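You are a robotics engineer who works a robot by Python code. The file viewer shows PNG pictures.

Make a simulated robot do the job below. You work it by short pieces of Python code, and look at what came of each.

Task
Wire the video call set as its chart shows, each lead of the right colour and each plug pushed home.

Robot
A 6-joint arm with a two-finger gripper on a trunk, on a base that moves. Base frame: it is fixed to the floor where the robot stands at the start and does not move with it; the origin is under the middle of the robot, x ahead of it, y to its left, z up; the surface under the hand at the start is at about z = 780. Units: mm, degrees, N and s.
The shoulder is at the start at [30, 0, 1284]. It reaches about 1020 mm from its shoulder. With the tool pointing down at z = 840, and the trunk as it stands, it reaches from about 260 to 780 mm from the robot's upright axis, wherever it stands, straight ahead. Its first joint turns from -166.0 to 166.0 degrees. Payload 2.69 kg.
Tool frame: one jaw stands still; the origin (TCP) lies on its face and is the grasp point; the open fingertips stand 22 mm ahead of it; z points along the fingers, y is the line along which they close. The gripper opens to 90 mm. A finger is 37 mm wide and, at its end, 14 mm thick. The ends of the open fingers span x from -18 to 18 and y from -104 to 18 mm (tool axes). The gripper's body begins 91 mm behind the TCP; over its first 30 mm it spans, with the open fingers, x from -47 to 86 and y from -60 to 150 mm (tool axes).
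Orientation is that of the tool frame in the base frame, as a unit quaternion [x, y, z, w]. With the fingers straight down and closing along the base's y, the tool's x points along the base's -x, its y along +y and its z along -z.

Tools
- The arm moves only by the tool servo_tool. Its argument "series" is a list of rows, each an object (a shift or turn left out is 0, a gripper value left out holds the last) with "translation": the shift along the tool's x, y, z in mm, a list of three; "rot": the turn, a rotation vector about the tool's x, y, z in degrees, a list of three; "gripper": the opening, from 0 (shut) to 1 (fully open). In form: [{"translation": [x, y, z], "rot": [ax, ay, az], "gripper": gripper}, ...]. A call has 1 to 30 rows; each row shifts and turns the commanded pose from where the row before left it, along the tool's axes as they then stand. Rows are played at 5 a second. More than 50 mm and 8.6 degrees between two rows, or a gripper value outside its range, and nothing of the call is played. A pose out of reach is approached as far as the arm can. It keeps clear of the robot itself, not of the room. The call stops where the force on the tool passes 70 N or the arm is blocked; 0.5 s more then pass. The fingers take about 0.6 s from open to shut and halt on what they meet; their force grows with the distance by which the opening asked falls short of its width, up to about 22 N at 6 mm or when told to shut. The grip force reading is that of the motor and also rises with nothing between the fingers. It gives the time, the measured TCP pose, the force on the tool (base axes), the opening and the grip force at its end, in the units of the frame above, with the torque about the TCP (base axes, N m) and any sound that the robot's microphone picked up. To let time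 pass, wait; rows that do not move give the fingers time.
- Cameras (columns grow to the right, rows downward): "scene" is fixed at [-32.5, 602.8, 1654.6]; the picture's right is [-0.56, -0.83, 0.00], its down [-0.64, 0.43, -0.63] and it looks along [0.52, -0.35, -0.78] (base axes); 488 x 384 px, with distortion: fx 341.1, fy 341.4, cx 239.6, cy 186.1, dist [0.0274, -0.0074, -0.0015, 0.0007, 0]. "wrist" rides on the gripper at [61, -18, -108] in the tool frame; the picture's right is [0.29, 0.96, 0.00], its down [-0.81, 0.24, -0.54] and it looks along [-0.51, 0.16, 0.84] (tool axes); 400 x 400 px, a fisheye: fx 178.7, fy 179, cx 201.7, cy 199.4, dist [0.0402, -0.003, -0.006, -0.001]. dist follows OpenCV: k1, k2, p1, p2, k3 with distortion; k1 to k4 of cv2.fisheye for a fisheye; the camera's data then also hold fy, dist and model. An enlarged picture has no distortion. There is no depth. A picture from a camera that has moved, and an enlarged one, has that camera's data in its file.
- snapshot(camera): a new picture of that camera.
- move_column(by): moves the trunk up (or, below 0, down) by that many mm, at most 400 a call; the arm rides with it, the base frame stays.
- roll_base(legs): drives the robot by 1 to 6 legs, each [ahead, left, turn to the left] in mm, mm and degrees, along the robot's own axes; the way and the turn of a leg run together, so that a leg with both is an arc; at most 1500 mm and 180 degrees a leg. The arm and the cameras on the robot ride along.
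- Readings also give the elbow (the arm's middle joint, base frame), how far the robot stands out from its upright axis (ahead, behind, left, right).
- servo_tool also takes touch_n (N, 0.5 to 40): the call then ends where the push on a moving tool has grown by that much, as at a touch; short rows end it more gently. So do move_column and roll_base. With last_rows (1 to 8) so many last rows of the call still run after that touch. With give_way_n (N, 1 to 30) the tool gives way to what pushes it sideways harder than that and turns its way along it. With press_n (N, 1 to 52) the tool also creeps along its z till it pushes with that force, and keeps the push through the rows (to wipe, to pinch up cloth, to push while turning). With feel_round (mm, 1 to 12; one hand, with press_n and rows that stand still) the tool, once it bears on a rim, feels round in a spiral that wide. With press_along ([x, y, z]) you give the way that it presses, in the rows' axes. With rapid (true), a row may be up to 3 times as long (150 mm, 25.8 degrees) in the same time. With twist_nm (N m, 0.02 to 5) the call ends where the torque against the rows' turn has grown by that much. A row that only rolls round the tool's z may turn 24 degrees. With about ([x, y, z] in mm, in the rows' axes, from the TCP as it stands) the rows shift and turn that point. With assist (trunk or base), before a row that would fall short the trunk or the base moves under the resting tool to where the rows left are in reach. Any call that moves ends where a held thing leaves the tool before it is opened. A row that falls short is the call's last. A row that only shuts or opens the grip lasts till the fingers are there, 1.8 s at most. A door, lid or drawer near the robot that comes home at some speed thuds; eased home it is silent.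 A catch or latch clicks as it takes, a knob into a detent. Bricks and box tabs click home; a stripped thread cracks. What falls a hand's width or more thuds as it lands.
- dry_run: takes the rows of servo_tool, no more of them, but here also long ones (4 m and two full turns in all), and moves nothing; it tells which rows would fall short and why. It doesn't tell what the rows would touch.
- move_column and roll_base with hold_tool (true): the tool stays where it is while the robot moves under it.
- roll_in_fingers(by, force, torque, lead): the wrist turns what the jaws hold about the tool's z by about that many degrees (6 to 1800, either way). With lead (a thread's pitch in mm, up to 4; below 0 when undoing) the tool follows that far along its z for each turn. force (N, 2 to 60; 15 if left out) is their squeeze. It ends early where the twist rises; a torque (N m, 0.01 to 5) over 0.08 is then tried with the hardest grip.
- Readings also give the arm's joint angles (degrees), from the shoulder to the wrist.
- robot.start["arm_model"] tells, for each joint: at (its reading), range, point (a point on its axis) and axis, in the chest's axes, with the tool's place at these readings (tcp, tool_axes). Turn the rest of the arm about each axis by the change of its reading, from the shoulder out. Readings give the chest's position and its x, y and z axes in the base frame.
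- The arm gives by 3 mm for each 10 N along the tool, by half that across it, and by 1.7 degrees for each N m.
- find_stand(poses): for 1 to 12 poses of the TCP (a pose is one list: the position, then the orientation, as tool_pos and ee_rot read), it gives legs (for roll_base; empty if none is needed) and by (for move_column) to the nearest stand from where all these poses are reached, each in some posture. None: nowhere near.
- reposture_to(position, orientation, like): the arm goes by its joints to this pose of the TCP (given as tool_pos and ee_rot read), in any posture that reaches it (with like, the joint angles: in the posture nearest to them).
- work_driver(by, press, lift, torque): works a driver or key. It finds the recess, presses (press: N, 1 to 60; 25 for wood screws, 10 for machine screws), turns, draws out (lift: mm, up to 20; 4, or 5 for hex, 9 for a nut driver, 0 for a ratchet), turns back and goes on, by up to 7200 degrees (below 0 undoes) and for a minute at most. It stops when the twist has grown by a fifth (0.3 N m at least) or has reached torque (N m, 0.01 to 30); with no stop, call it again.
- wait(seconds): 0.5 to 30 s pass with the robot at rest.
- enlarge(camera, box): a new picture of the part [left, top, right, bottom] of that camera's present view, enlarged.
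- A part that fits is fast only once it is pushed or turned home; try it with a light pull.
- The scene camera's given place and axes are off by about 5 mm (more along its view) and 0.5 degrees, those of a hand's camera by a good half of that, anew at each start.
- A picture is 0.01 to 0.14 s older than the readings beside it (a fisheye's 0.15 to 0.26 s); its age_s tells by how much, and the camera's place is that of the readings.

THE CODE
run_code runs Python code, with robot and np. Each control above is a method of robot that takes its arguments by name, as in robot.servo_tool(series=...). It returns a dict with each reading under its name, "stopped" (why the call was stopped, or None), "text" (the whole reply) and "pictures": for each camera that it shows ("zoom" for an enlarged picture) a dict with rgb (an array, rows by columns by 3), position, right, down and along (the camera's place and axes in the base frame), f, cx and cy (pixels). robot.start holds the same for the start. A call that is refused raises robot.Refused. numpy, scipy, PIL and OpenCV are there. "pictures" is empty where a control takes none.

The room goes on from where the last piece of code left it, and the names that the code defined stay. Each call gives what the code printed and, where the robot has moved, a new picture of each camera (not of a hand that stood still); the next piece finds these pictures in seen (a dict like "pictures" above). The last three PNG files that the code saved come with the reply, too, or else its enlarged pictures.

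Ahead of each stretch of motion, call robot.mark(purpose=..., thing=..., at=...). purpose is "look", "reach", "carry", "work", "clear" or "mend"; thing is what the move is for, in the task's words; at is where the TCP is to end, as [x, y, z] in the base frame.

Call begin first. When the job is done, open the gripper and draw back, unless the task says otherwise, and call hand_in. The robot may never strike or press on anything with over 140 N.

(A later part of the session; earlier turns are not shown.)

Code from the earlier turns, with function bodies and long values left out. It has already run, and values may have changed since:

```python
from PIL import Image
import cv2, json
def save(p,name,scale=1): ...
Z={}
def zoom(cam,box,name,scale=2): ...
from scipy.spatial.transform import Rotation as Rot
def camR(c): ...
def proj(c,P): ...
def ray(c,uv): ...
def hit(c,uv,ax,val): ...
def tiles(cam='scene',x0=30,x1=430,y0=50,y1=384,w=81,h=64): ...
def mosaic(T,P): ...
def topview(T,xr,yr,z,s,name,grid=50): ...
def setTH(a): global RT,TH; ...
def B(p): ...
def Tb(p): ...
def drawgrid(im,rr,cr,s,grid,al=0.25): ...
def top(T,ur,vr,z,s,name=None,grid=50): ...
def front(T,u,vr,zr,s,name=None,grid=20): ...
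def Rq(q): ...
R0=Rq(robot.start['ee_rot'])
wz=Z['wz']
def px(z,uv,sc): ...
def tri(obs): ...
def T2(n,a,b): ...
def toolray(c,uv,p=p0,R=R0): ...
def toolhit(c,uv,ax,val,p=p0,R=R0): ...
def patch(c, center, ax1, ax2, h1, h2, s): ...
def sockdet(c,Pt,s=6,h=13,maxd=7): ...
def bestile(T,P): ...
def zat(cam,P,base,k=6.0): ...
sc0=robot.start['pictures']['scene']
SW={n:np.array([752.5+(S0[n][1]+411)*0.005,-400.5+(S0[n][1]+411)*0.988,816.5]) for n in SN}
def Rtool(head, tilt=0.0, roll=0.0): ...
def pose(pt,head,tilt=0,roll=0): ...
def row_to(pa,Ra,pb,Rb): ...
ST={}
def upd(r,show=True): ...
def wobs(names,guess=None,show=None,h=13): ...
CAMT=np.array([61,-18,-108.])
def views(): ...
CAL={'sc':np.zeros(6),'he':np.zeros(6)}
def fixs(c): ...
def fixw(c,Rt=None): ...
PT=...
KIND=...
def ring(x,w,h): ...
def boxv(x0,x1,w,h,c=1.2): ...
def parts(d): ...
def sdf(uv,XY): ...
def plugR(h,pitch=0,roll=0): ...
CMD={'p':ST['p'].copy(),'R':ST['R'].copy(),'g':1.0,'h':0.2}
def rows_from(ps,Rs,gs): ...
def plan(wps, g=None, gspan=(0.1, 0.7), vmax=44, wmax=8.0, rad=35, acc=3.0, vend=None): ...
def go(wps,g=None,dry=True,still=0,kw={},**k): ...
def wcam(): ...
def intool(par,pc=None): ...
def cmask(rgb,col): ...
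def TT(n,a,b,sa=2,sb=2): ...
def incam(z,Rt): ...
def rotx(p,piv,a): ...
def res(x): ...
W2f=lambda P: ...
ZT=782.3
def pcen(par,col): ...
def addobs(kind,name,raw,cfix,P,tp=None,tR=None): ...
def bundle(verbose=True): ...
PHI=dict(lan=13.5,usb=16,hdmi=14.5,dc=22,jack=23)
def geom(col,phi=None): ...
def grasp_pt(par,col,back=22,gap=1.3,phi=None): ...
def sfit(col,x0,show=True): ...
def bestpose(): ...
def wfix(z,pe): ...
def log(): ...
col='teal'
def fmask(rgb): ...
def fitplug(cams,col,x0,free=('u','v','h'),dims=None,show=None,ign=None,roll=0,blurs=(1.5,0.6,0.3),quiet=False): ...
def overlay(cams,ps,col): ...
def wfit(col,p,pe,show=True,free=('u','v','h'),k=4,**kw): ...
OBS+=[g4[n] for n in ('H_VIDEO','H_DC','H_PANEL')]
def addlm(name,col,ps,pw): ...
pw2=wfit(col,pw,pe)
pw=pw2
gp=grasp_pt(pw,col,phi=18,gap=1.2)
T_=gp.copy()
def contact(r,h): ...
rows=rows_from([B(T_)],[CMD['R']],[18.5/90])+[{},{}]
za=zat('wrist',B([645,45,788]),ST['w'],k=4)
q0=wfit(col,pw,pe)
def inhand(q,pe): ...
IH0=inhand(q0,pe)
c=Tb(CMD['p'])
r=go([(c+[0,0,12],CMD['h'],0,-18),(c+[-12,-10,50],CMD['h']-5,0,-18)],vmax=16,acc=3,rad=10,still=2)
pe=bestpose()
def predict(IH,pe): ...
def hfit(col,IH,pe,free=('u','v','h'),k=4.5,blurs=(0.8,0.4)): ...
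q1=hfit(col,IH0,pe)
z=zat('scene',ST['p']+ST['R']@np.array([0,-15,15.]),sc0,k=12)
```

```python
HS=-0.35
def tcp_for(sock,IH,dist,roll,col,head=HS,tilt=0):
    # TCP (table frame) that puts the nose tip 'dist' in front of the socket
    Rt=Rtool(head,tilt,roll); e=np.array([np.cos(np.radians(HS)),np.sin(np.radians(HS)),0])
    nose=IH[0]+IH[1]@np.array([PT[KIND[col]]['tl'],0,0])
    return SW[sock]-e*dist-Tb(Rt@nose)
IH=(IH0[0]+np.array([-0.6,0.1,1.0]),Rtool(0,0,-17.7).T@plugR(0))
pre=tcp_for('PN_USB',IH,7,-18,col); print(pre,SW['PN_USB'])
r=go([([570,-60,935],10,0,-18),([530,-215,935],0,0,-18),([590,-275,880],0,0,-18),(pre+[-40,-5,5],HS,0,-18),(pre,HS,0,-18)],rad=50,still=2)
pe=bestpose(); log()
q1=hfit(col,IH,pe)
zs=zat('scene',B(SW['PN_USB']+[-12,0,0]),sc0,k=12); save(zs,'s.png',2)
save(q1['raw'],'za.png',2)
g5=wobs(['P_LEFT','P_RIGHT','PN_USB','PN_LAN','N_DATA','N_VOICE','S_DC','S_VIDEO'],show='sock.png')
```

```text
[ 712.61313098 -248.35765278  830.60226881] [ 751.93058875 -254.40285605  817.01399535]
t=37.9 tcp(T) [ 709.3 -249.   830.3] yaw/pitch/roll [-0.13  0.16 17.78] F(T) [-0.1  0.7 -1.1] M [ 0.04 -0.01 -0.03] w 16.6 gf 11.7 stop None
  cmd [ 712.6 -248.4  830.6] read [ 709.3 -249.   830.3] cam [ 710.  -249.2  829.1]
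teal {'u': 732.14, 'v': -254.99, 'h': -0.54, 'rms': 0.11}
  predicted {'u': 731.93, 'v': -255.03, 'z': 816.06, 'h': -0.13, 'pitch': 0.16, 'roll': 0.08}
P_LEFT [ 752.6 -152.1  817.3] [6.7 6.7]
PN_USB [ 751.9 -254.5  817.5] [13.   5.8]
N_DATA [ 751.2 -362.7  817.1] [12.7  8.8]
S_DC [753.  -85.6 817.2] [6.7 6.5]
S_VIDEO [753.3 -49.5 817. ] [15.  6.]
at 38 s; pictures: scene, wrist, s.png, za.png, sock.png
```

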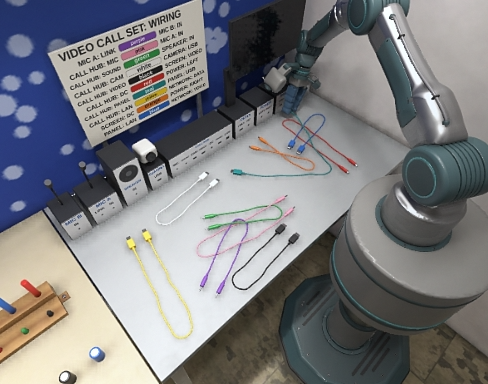

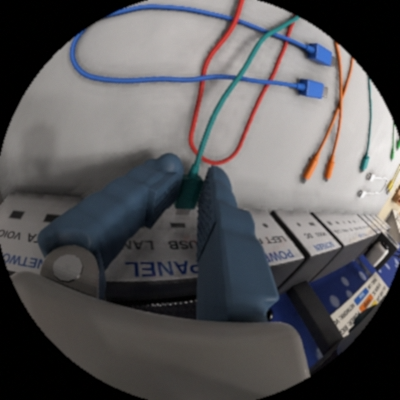

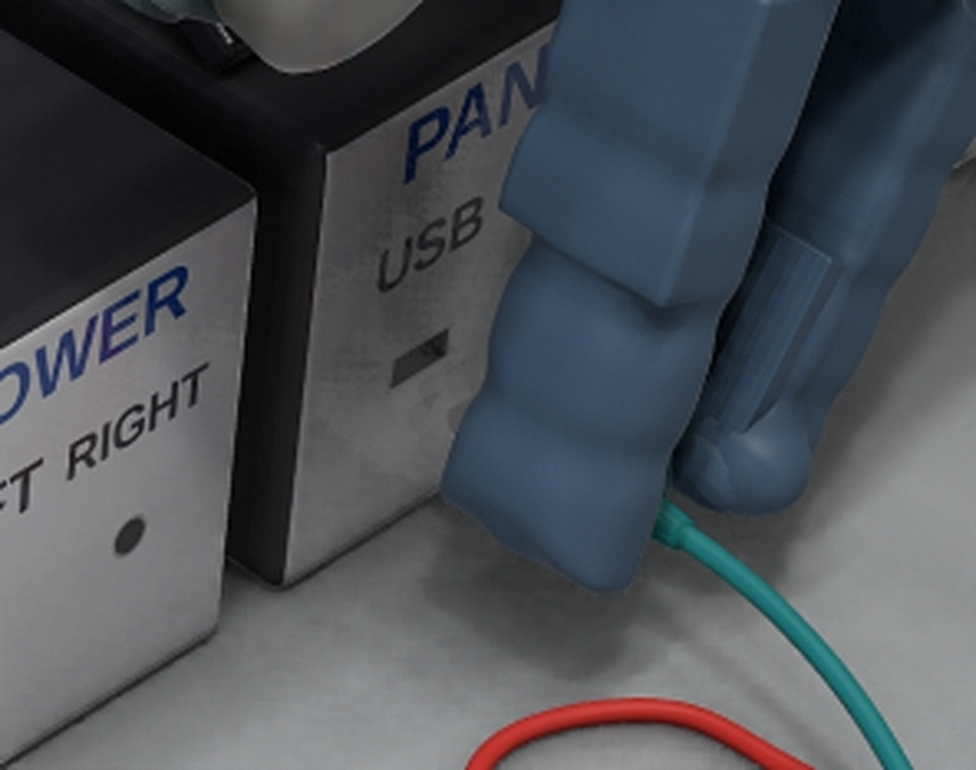

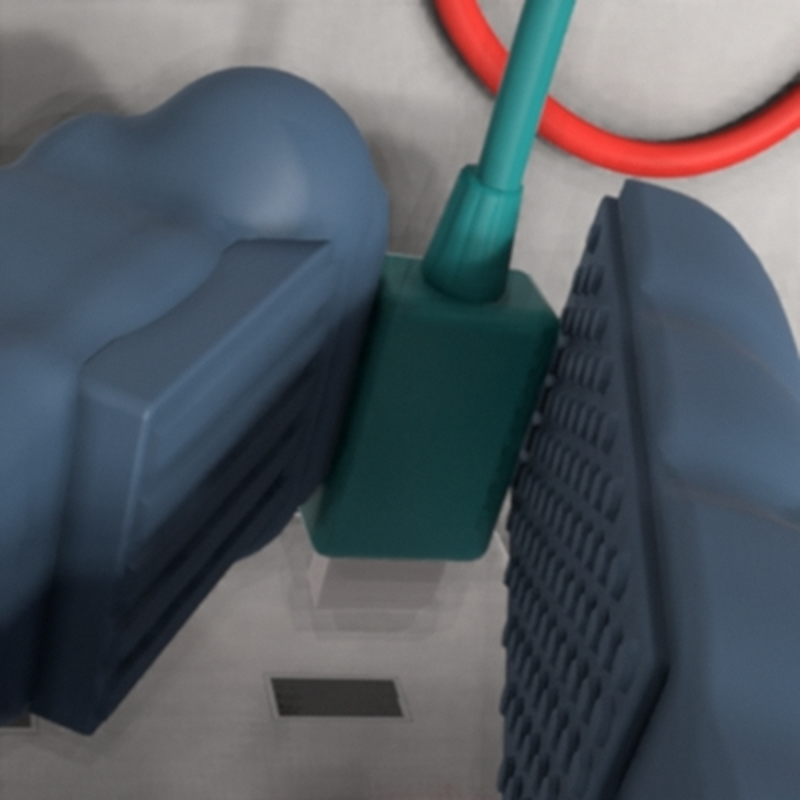

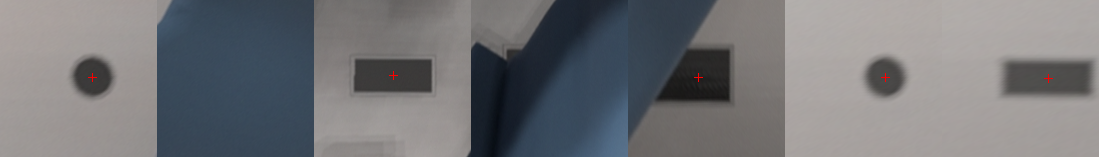

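```python
OBS+=[g5[n] for n in ('P_LEFT','PN_USB','S_DC','S_VIDEO')]
bundle()
def viewpose(g):
    o=list(g.values())[0]; dd=CAL['dv'][tuple(np.round(o[2],1))]
    return 0.5*(o[2]+o[4]+o[5]@CAMT)-o[5]@CAMT+dd[:3]
pv=viewpose(g5); print('view pose',Tb(pv).round(2),SW['PN_USB'].round(2))
q1=hfit(col,IH,pv)
for dz in (10.1,11.1,12.1,13.1):
    p=predict((IH[0]+np.array([-0.6,0.1,1.0])*(dz-11.1),IH[1]),pv); c=q1['c']
    q=fitplug([c],col,[p['u'],p['v'],p['z'],p['h'],p['pitch']],roll=p['roll'],ign=[fmask(c['rgb'])],blurs=(0.6,0.3),quiet=True,free=('u','v'))
    print(dz,[round(float(q[k]),2) for k in('u','v','z','rms')])
save({'rgb':q1['im']},'fit.png',1.6)
```

```text
cost 30.0 n 271
scene [ 0.68  3.74 -2.19 -0.06 -0.11 -0.25] +- [3.65 2.16 4.46 0.13 0.25 0.14]
hand [ 1.1  -1.5  -2.2  -0.1   0.06  0.07] +- [0.85 0.52 1.1  0.07 0.12 0.15]
plane [753.85   6.27 816.96 781.91] +- [1.12 2.79 0.83 0.7 ]
v [ 583.1  511.6  474.6  396.   311.   242.1  205.1  168.1  131.1   94.1
   57.1   20.3  -45.2  -82.2 -150.1 -187.  -254.9 -291.8 -364.6 -401.6] +- 1.1
[[ 0.18 -0.31 -0.32 -0.04  0.02 -0.02]
 [ 0.21  0.22 -0.34  0.02  0.    0.01]
 [-0.34 -0.52  0.7   0.02 -0.02 -0.03]
 [ 0.48 -0.23 -0.2  -0.02 -0.03 -0.01]
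 [-0.08  0.41  0.92  0.06 -0.02 -0.01]
 [-0.48  0.34 -0.15 -0.    0.02  0.04]]
view pose [ 709.2  -248.71  829.54] [ 752.25 -254.86  816.96]
teal {'u': 731.31, 'v': -254.82, 'h': -0.57, 'rms': 0.12}
  predicted {'u': 731.51, 'v': -254.62, 'z': 815.91, 'h': -0.13, 'pitch': 0.16, 'roll': 0.08}
10.1 [730.57, -255.12, 816.84, 0.14]
11.1 [731.28, -254.68, 815.91, 0.12]
12.1 [731.96, -254.27, 814.99, 0.11]
13.1 [732.64, -253.85, 814.07, 0.1]
at 38 s; pictures: fit.png
```

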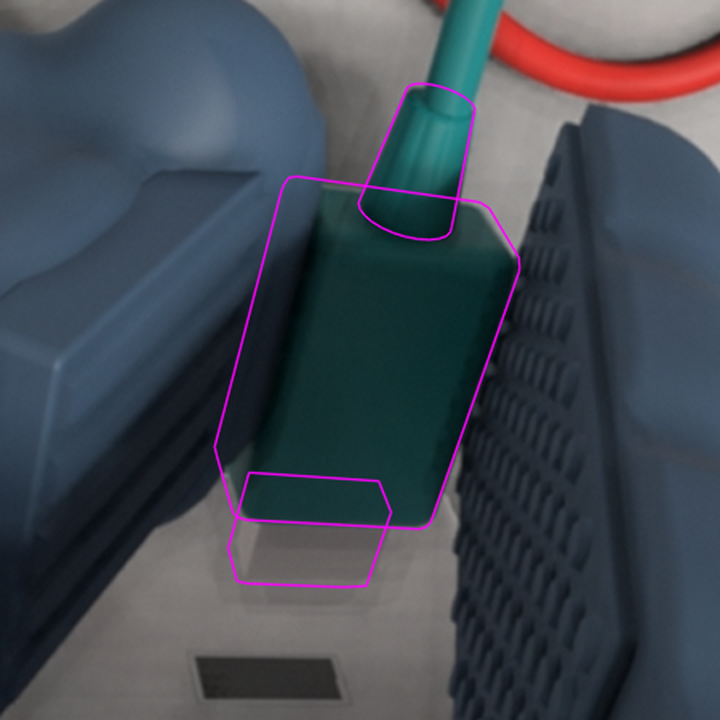

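```python
robot.mark(purpose='work',thing='push the teal plug home in PANEL: USB',at=[float(x) for x in B([730,-249,832])])
c=Tb(CMD['p']); E=np.array([np.cos(np.radians(HS)),np.sin(np.radians(HS)),0])
L0=c+[0,-0.6,1.8]
ps_=[B(L0+E*s) for s in (2.5,6,8.5,10.5,12,13.5)]
r=upd(robot.servo_tool(series=rows_from(ps_,[CMD['R']]*6,[None]*6)+[{},{},{}],touch_n=6)); print(r.get('mean force'))
if not r['stopped']: CMD['p']=ps_[-1]
pe=bestpose(); log()
za=zat('wrist',B(SW['PN_USB']+[-20,0,0]),ST['w'],k=4.5); save(za,'za.png',2)
```

```text
t=39.6 tcp(T) [ 722.7 -248.7  831.4] yaw/pitch/roll [-0.04  0.03 17.77] F(T) [0.  0.7 0.7] M [-0.01 -0.03  0.01] w 16.6 gf 12.3 stop stopped in row 6: the force on the tool changed by as much as was asked; the commanded pose now lies on the row's line, as far along as the tool got
None
  cmd [ 712.6 -248.4  830.6] read [ 722.7 -248.7  831.4] cam [ 721.7 -248.5  831.1]
at 40 s; pictures: scene, wrist, za.png
```

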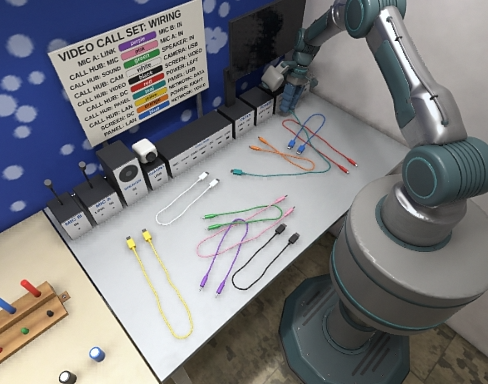

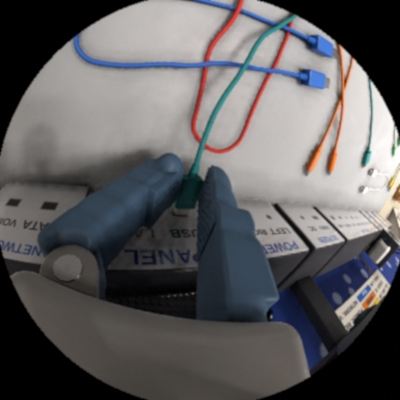

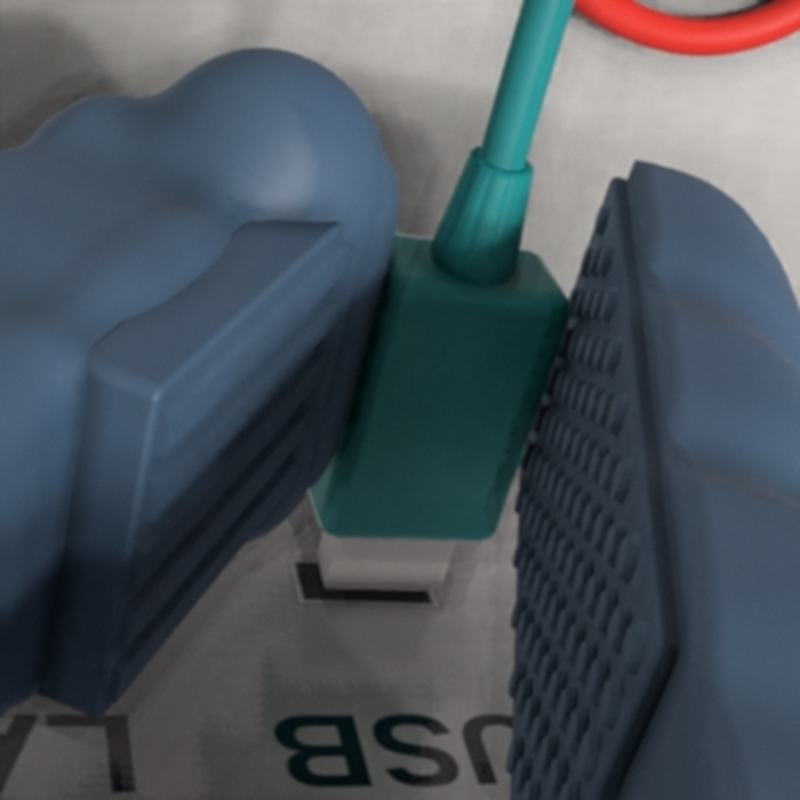

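```python
zz=zat('wrist',B(SW['PN_USB']+[-3,0,0]),ST['w'],k=10); c=wfix(zz,pe)
im,P=patch(c,B(SW['PN_USB']),B([0,-1,0]),[0,0,1.],14,12,30)
im=np.clip((im.astype(float)-im.min())*255/(np.percentile(im,99)-im.min()),0,255).astype(np.uint8)
for k in range(-14,15,2):
    cv2.line(im,((k+14)*30,0),((k+14)*30,10),(255,0,0),1); cv2.putText(im,str(-k),((k+14)*30-5,24),0,0.4,(255,0,0),1)
for k in range(-12,13,2):
    cv2.line(im,(0,(12-k)*30),(10,(12-k)*30),(255,0,0),1); cv2.putText(im,str(k),(12,(12-k)*30+4),0,0.4,(255,0,0),1)
Image.fromarray(im).save('mouth.png')
zs=zat('scene',B(SW['PN_USB']+[-8,0,0]),sc0,k=16); save(zs,'s.png',2)
print(Tb(c['position'])-SW['PN_USB'])
```

```text
[-92.12141732 -45.93963341 113.32704336]
at 40 s; pictures: mouth.png, s.png
```

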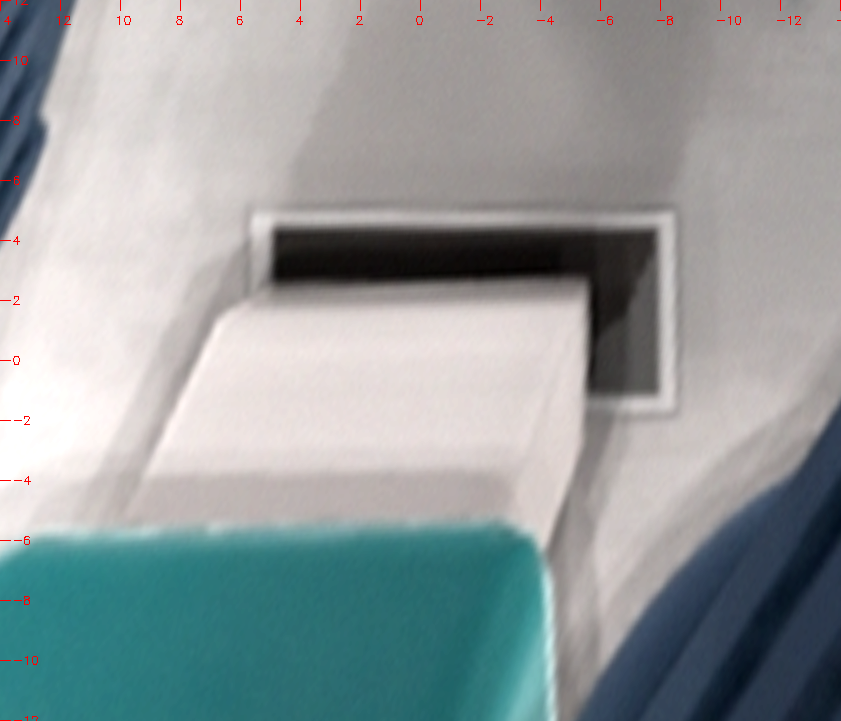

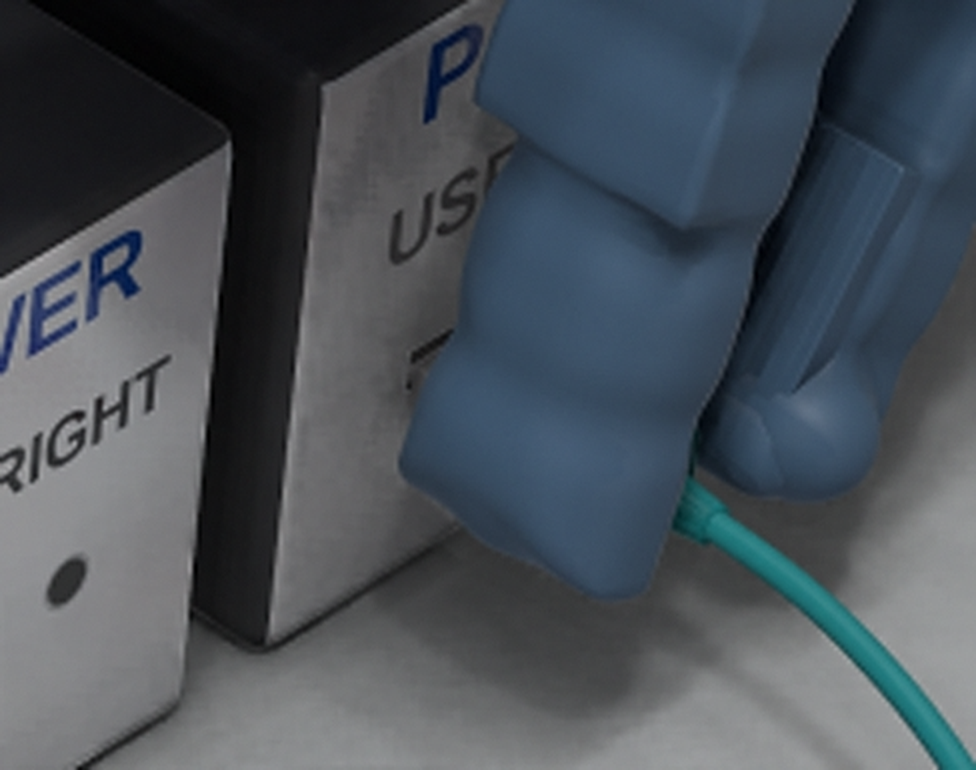

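```python
CMD['p']=B(L0+E*12.3)
L1=L0+[0,-1.4,1.0]
ss=(11.5,12.5,14,16,18,20,22,23.5,25,26)
ps_=[B(L1+E*s) for s in ss]
r=upd(robot.servo_tool(series=rows_from(ps_,[CMD['R']]*len(ss),[None]*len(ss))+[{},{}],touch_n=12)); print(r['text'][-400:])
pe=bestpose(); log()
za=zat('wrist',B(SW['PN_USB']+[-20,0,0]),ST['w'],k=4.5); save(za,'za.png',2)
```

```text
t=41.9 tcp(T) [ 728.8 -251.1  833.2] yaw/pitch/roll [-0.17  0.62 17.93] F(T) [ 3.   0.4 -1. ] M [-0.   -0.07  0.02] w 16.6 gf 11.8 stop stopped in row 8: the force on the tool changed by as much as was asked; the commanded pose now lies on the row's line, as far along as the tool got

trunk travel left (down, up): [-203.0, 337.0]
robot x, y, heading: [82.8, 1.3, 8.8]
stands out: [709.0, 270.0, 270.0, 380.0]
chest position: [87.6, 1.7, 1133.8]
chest axes: [[0.9877, 0.1566, -0.0042], [-0.1566, 0.9877, 0.0017], [0.0045, -0.001, 1.0]]
stopped in row 8: the force on the tool changed by as much as was asked; the commanded pose now lies on the row's line, as far along as the tool got
  cmd [ 724.9 -249.   832.4] read [ 728.8 -251.1  833.2] cam [ 729.4 -250.5  832. ]
at 42 s; pictures: scene, wrist, za.png
```

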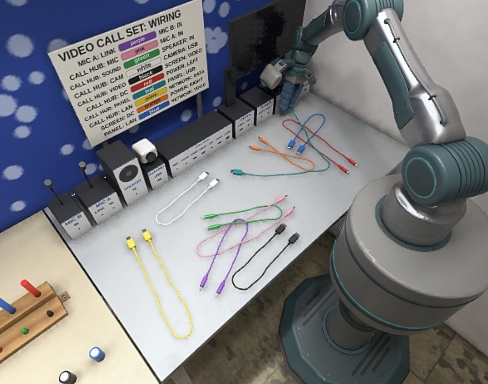

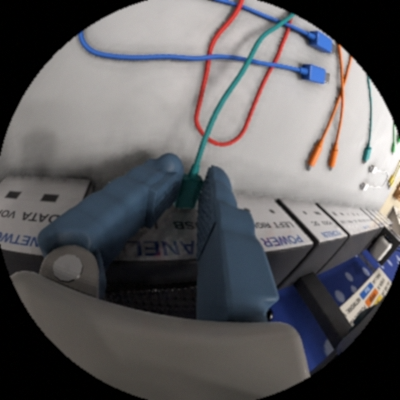

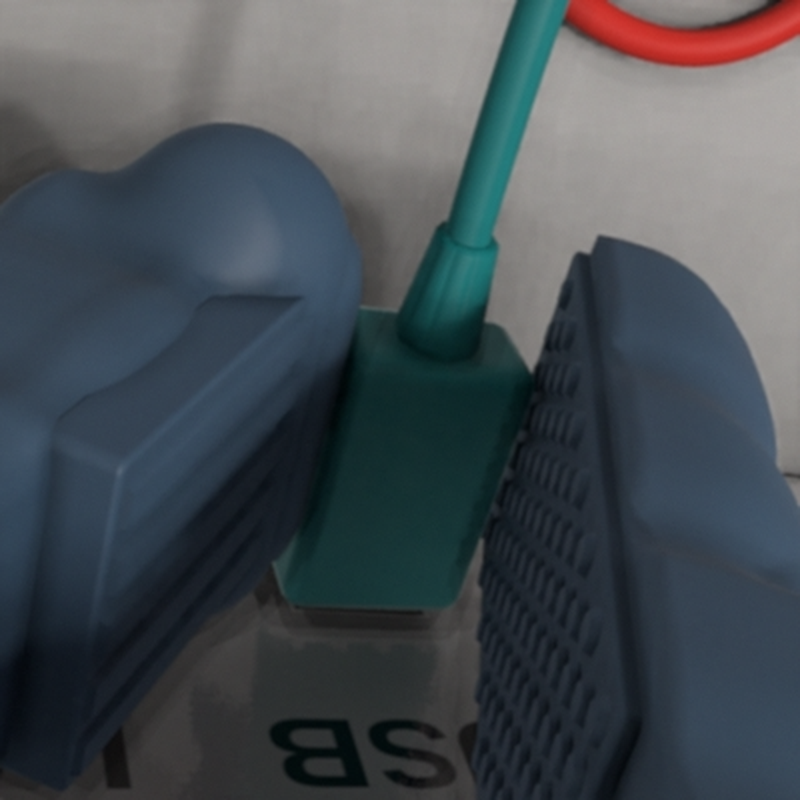

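```python
r=upd(robot.servo_tool(series=[{'gripper':10.5/90}])); CMD['g']=10.5/90
fw=[float(x) for x in CMD['R'].T@B(E)]
rows=[{'translation':[1.2*x for x in fw]} for i in range(8)]
r=upd(robot.servo_tool(series=rows+[{},{}],touch_n=24)); print(r['text'][-300:])
pe=bestpose(); log()
za=zat('wrist',B(SW['PN_USB']+[-20,0,0]),ST['w'],k=4.5); save(za,'za.png',2)
```

```text
t=42.5 tcp(T) [ 728.5 -251.1  832.8] yaw/pitch/roll [-0.39 -0.04 17.88] F(T) [ 2.  -0.9 -2.8] M [ 0.02  0.01 -0.03] w 16.6 gf 21.9 stop None
t=44.6 tcp(T) [ 730.7 -250.9  833.1] yaw/pitch/roll [-0.25  0.85 18.18] F(T) [-15.3   3.8   2.6] M [ 0.07  0.16 -0.11] w 16.4 gf 22.2 stop None heard: snap
bout the tool's z of: [210.0, -130.0]
trunk travel left (down, up): [-203.0, 337.0]
robot x, y, heading: [82.6, 1.3, 8.8]
stands out: [711.0, 270.0, 270.0, 381.0]
chest position: [85.2, 0.4, 1134.1]
chest axes: [[0.9877, 0.1563, -0.0017], [-0.1563, 0.9877, 0.0013], [0.0019, -0.001, 1.0]]
heard: snap
  cmd [ 724.9 -249.   832.4] read [ 730.7 -250.9  833.1] cam [ 731.6 -251.   830.7]
at 45 s; pictures: scene, wrist, za.png
```

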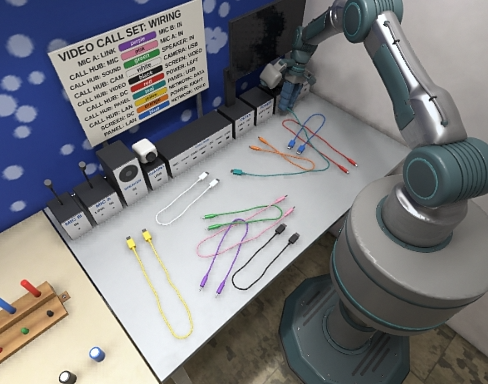

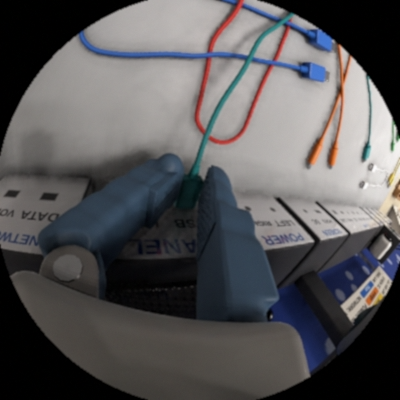

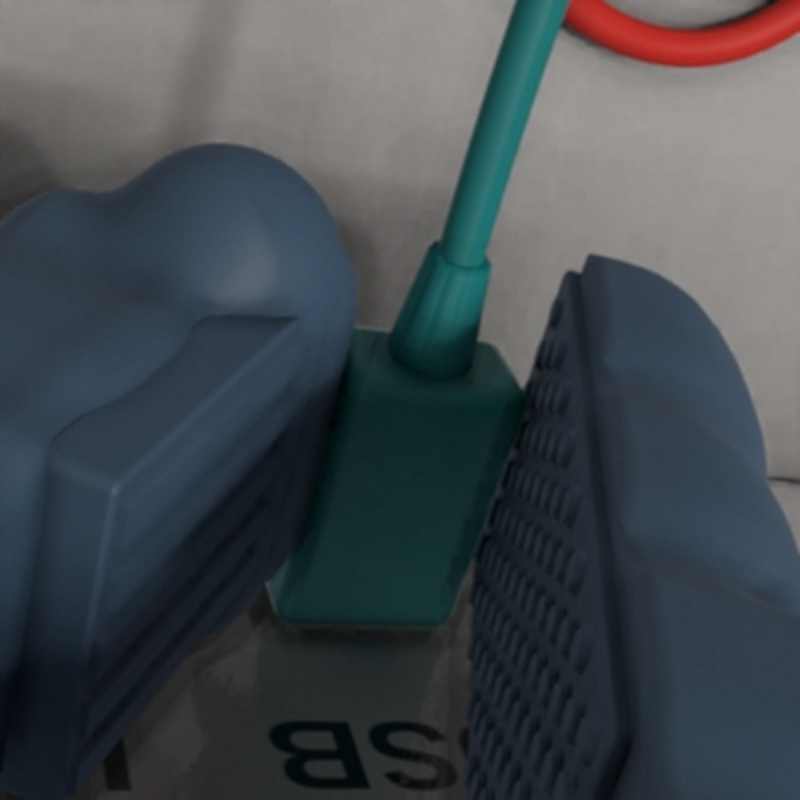

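```python
rows=[{'translation':[-s*x for x in fw]} for s in (3.5,3,1.8)]
r=upd(robot.servo_tool(series=rows+[{},{},{}])); print(Tb(r['mean force']).round(1))
pe=bestpose(); log()
za=zat('wrist',B(SW['PN_USB']+[-20,0,0]),ST['w'],k=4.5); save(za,'za.png',2)
```

```text
t=45.9 tcp(T) [ 730.4 -250.6  832.7] yaw/pitch/roll [-0.09 -0.31 17.75] F(T) [ 7.4 -2.6 -3.1] M [-0.03 -0.06 -0.04] w 16.8 gf 22.1 stop None
[ 6.2 -2.9 -2.2]
  cmd [ 724.9 -249.   832.4] read [ 730.4 -250.6  832.7] cam [ 730.4 -249.9  831.5]
at 46 s; pictures: scene, wrist, za.png
```

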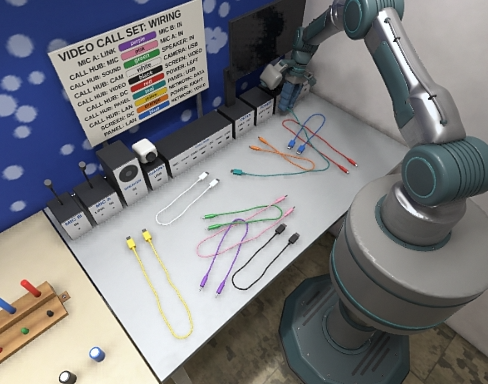

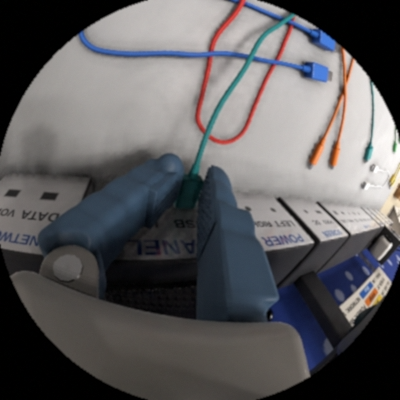

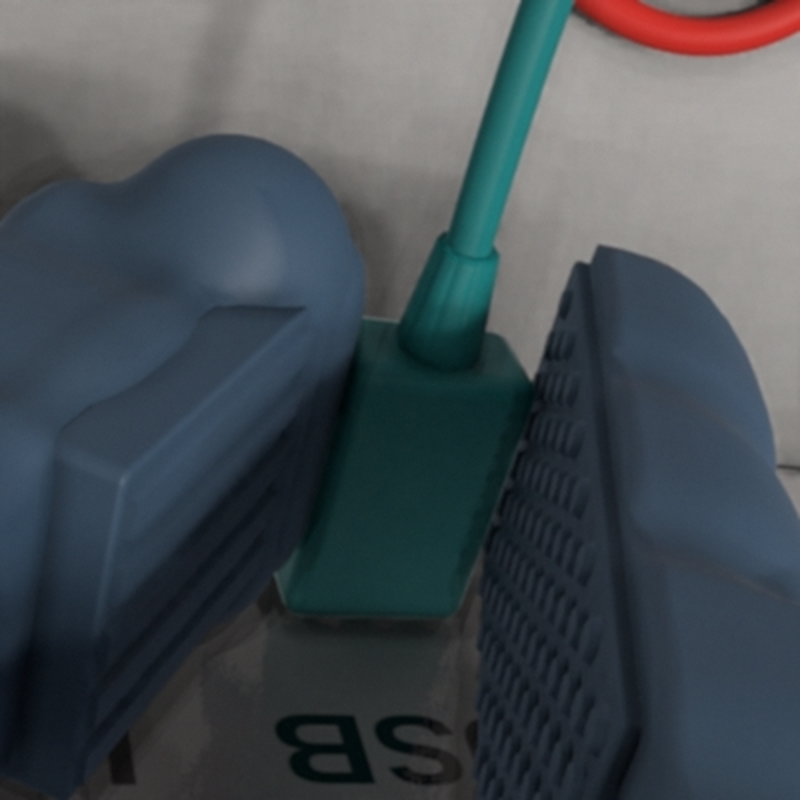

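```python
print(ST['r']['text'])
wc=ST['p']+ST['R']@np.array([0,0,-238.])
zs=zat('scene',ST['p']+ST['R']@np.array([0,-10,-190.]),sc0,k=4.2); Z['wr']=zs; PWR=(pe.copy(),ST['R'].copy())
im=np.array(Image.fromarray(zs['rgb']).resize((1220,962),Image.LANCZOS)); c=fixs(zs)
for pt,n in [((0,0,-238),'wc'),((0,0,-168),'j6'),((0,0,-91),'b'),((0,-60,-91),'b60'),((0,-60,-150),'b60')]:
    uv=(proj(c,pe+ST['R']@np.array(pt,float))+0.5)*2.5; cv2.circle(im,(int(uv[0]),int(uv[1])),4,(255,0,0),-1); cv2.putText(im,n,(int(uv[0])+5,int(uv[1])),0,0.6,(255,0,0),2)
Image.fromarray(im).save('s.png')
zw=zat('wrist',B([740,-440,790]),ST['w'],k=3.5); cwl=wfix(zw,pe); save(zw,'za.png',2.5)
```

```text
clock: 45.9
tool_pos: [760.0, -136.6, 832.7]
ee_rot: [-0.075, 0.985, 0.154, -0.009]
wrist_force: [7.7, -1.4, -3.1]
mean force: [6.6, -1.92, -2.15]
wrist_torque: [-0.02, -0.06, -0.04]
width: 16.8
finger_force: 22.1
joint angles: [27.1, 63.1, 0.0, 68.3, 19.0, 57.7, -38.3]
elbow: [474.8, -107.7, 1282.1]
joints allow a turn about the tool's z of: [210.0, -130.0]
trunk travel left (down, up): [-203.0, 337.0]
robot x, y, heading: [82.8, 1.3, 8.8]
stands out: [708.0, 270.0, 270.0, 379.0]
chest position: [88.9, 0.5, 1132.4]
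chest axes: [[0.9877, 0.1563, -0.0049], [-0.1563, 0.9877, 0.0021], [0.0051, -0.0013, 1.0]]
at 46 s; pictures: s.png, za.png
```

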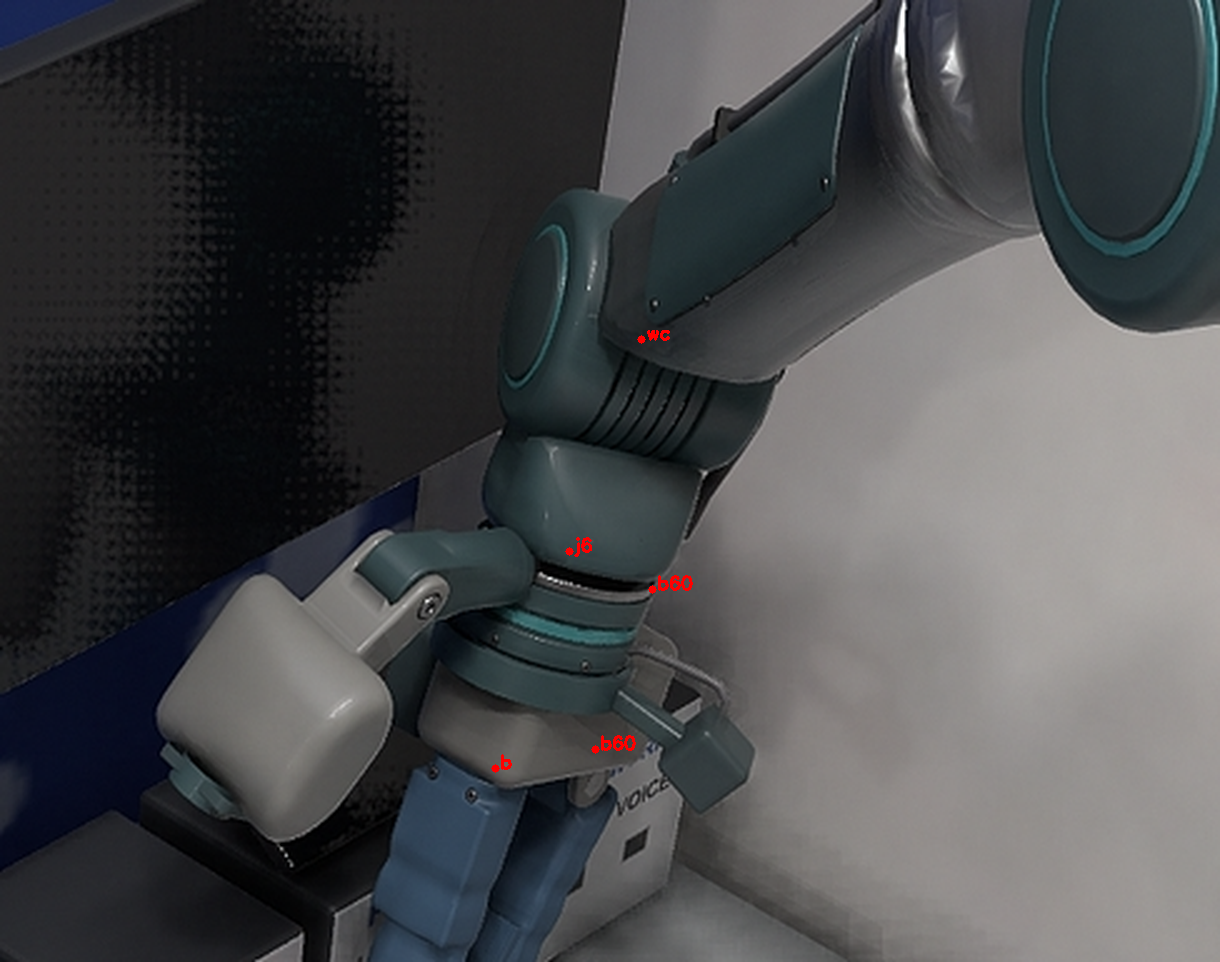

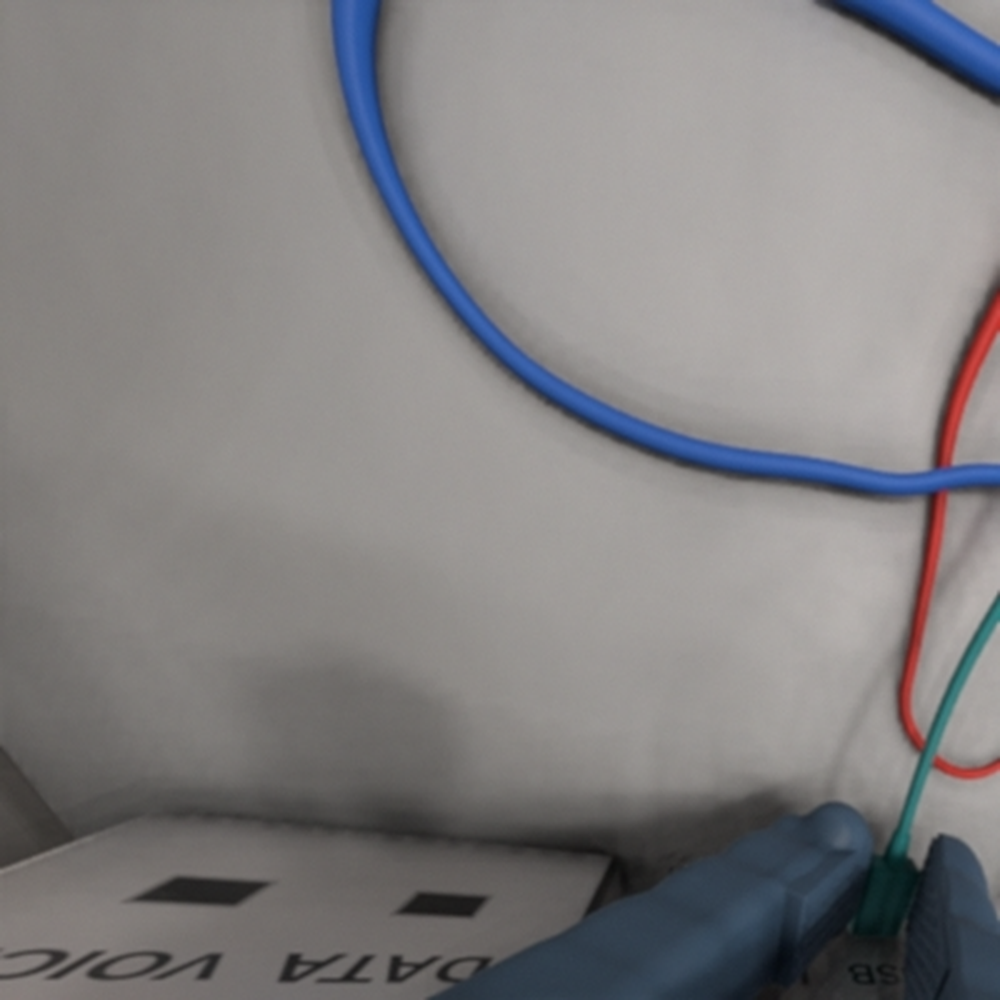

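```python
for uv in [(2,748),(70,835)]: print('table edge',Tb(hit(cwl,px(0,uv,2.5),2,ZT-0.3)).round(1))
print('net corner',Tb(hit(cwl,px(0,(148,816),2.5),2,ZT+0.5)).round(1))
ch=fixs(Z['h']); cw2=fixw(Z['w2'],R0)
def hl(c,uv):
    o=Tb(c['position']); d=Tb(ray(c,px(0,uv,2.5))); return o[:2],d[:2]
for a in [(770,437),(758,555)]:
    for b in [(228,432),(10,958)]:
        o1,d1=hl(ch,a); o2,d2=hl(cw2,b); t=np.linalg.solve(np.array([d1,-d2]).T,o2-o1); print('corner',(o1+d1*t[0]).round(1))
cz=fixw(wz,R0)
for uv in [(470,5),(464,150),(459,285)]: print('floor/wall',Tb(hit(cz,px(0,uv,2.5),2,0)).round(1))
cr=fixs(Z['robot'])
for uv in [(385,222),(428,256),(460,282),(512,322),(915,640),(970,682)]: print('floor/wall scene',Tb(hit(cr,px(0,uv,2),2,0)).round(1))
```

```text
table edge [ 742.2 -447.7  782. ]
table edge [ 763.  -448.2  782. ]
net corner [ 755.2 -433.1  782.8]
corner [ 924.3 -458.2]
corner [ 924.4 -458.4]
corner [ 923.4 -457.9]
corner [ 923.5 -458.1]
floor/wall [-411.2 -450.8   -0. ]
floor/wall [-175.4 -453.5    0. ]
floor/wall [ 149.  -454.9    0. ]
floor/wall scene [ 468.7 -455.5    0. ]
floor/wall scene [ 386.6 -455.2    0. ]
floor/wall scene [ 326.8 -454.     0. ]
floor/wall scene [ 235.5 -455.3    0. ]
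floor/wall scene [-357.7 -454.     0. ]
floor/wall scene [-424.3 -455.4    0. ]
at 46 s; pictures: none, as the robot has not moved
```

```python
CMD['p']=B([731.2,-250.5,833.4]); BIAS=[np.array([0.7,0.3,1.6])]
ZT=781.2
PHI.update(lan=12.5,usb=18,hdmi=16.5,dc=25.5,jack=26)
WG=dict(lan=17.2,usb=16.7,hdmi=18.6,dc=9.0,jack=8.8)   # opening when gripped
def bias(): return np.mean(BIAS[-4:],0)
def note_bias(pe): 
    BIAS.append(Tb(CMD['p'])-Tb(pe)); print('  bias',BIAS[-1].round(1),'mean',bias().round(1))
def zt_(col): return ZT+0.7+PT[KIND[col]]['H']/2
def sfit(col,x0,show=True):
    raw=zat('scene',B([x0[0],x0[1],788])-plugR(x0[2])@np.array([10,0,0]),sc0); c=fixs(raw)
    p=fitplug([c],col,[x0[0],x0[1],zt_(col),x0[2]],show=show); p['raw']=raw; p['c']=c; return p
def run(ps_,Rs_,gs_,still=0,kw={},dry=True):
    rows=rows_from(ps_,Rs_,gs_)+[{} for _ in range(still)]
    if dry:
        t=robot.dry_run(series=rows[:30])['text']
        if 'every row is in reach' not in t: print('DRY:',t); raise RuntimeError('dry')
    for i in range(0,len(rows),30):
        r=robot.servo_tool(series=rows[i:i+30],**kw)
        if r['stopped']: break
    upd(r)
    gg=[g for g in gs_ if g is not None]
    if gg: CMD['g']=gg[-1]
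    if r['stopped']: CMD['p']=ST['p']+B(bias()); print('!! STOPPED')
    else: CMD.update(p=ps_[-1],R=Rs_[-1])
    return r
def release(col,relax=2.3,op=None):
    op=op or WG[KIND[col]]+5.5
    c=Tb(CMD['p'])+E*relax
    return run([B(c+[0,0.6,0])],[CMD['R']],[op/90],still=1,dry=False)
def away(h=45,back=12):
    c=Tb(CMD['p']); up=-Tb(CMD['R'][:,2])
    return [(c+[-1,1.0,0]+up*14,CMD['h'],0,CMD['roll']),(c+[-back,1,0]+up*h,CMD['h'],0,CMD['roll'])]
def hover(col,ps,via=(),hz=30,phi=None,op=None,gspan=(0.4,0.8),**k):
    phi=PHI[KIND[col]] if phi is None else phi
    gp=grasp_pt(ps,col,phi=phi); op=op or WG[KIND[col]]+6
    T_=gp+bias()
    g=op/90 if abs(op/90-CMD['g'])*90>=3 else None
    r=go(list(via)+[(T_+[0,0,hz+22],ps['h'],0,-phi),(T_+[0,0,hz],ps['h'],0,-phi)],g=g,gspan=gspan,still=1,**k)
    pe=bestpose(); note_bias(pe)
    pe=0.5*(pe+CMD['p']-B(bias())); ST['pe']=pe
    pw=wfit(col,ps,pe); return pw
ps=sfit('teal',[640,97,34]); save({'rgb':ps['im']},'fit0.png')
robot.mark(purpose='clear',thing='teal plug in PANEL: USB',at=[float(x) for x in B([719,-263,875])])
release('teal')
robot.mark(purpose='reach',thing='teal lead, second plug',at=[float(x) for x in B(grasp_pt(ps,'teal'))])
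pw=hover('teal',ps,via=away()+[([660,-60,885],15,0,-18)])
Image.fromarray(np.hstack([ps['im'],pw['im']])).save('fit.png')
zs=zat('scene',B(SW['PN_USB']+[-15,0,0]),sc0,k=12); save(zs,'s.png',2)
```

```text
teal {'u': 640.51, 'v': 95.82, 'h': 34.0, 'rms': 0.1}
t=47.0 tcp(T) [ 728.5 -249.8  833.6] yaw/pitch/roll [-0.23  0.3  17.68] F(T) [-0.2  0.3  0.5] M [-0.   -0.02  0.02] w 21.5 gf 0.0 stop None
t=50.7 tcp(T) [616.3  89.7 833.2] yaw/pitch/roll [34.04  0.28 17.9 ] F(T) [-0.4 -0.9  0.2] M [ 0.01  0.04 -0.01] w 21.5 gf 0.1 stop None
  bias [ 2.  -0.3  1.2] mean [1.4 0.  1.4]
teal {'u': 643.72, 'v': 94.6, 'h': 33.75, 'rms': 0.07}
at 51 s; pictures: scene, wrist, fit0.png, fit.png, s.png
```

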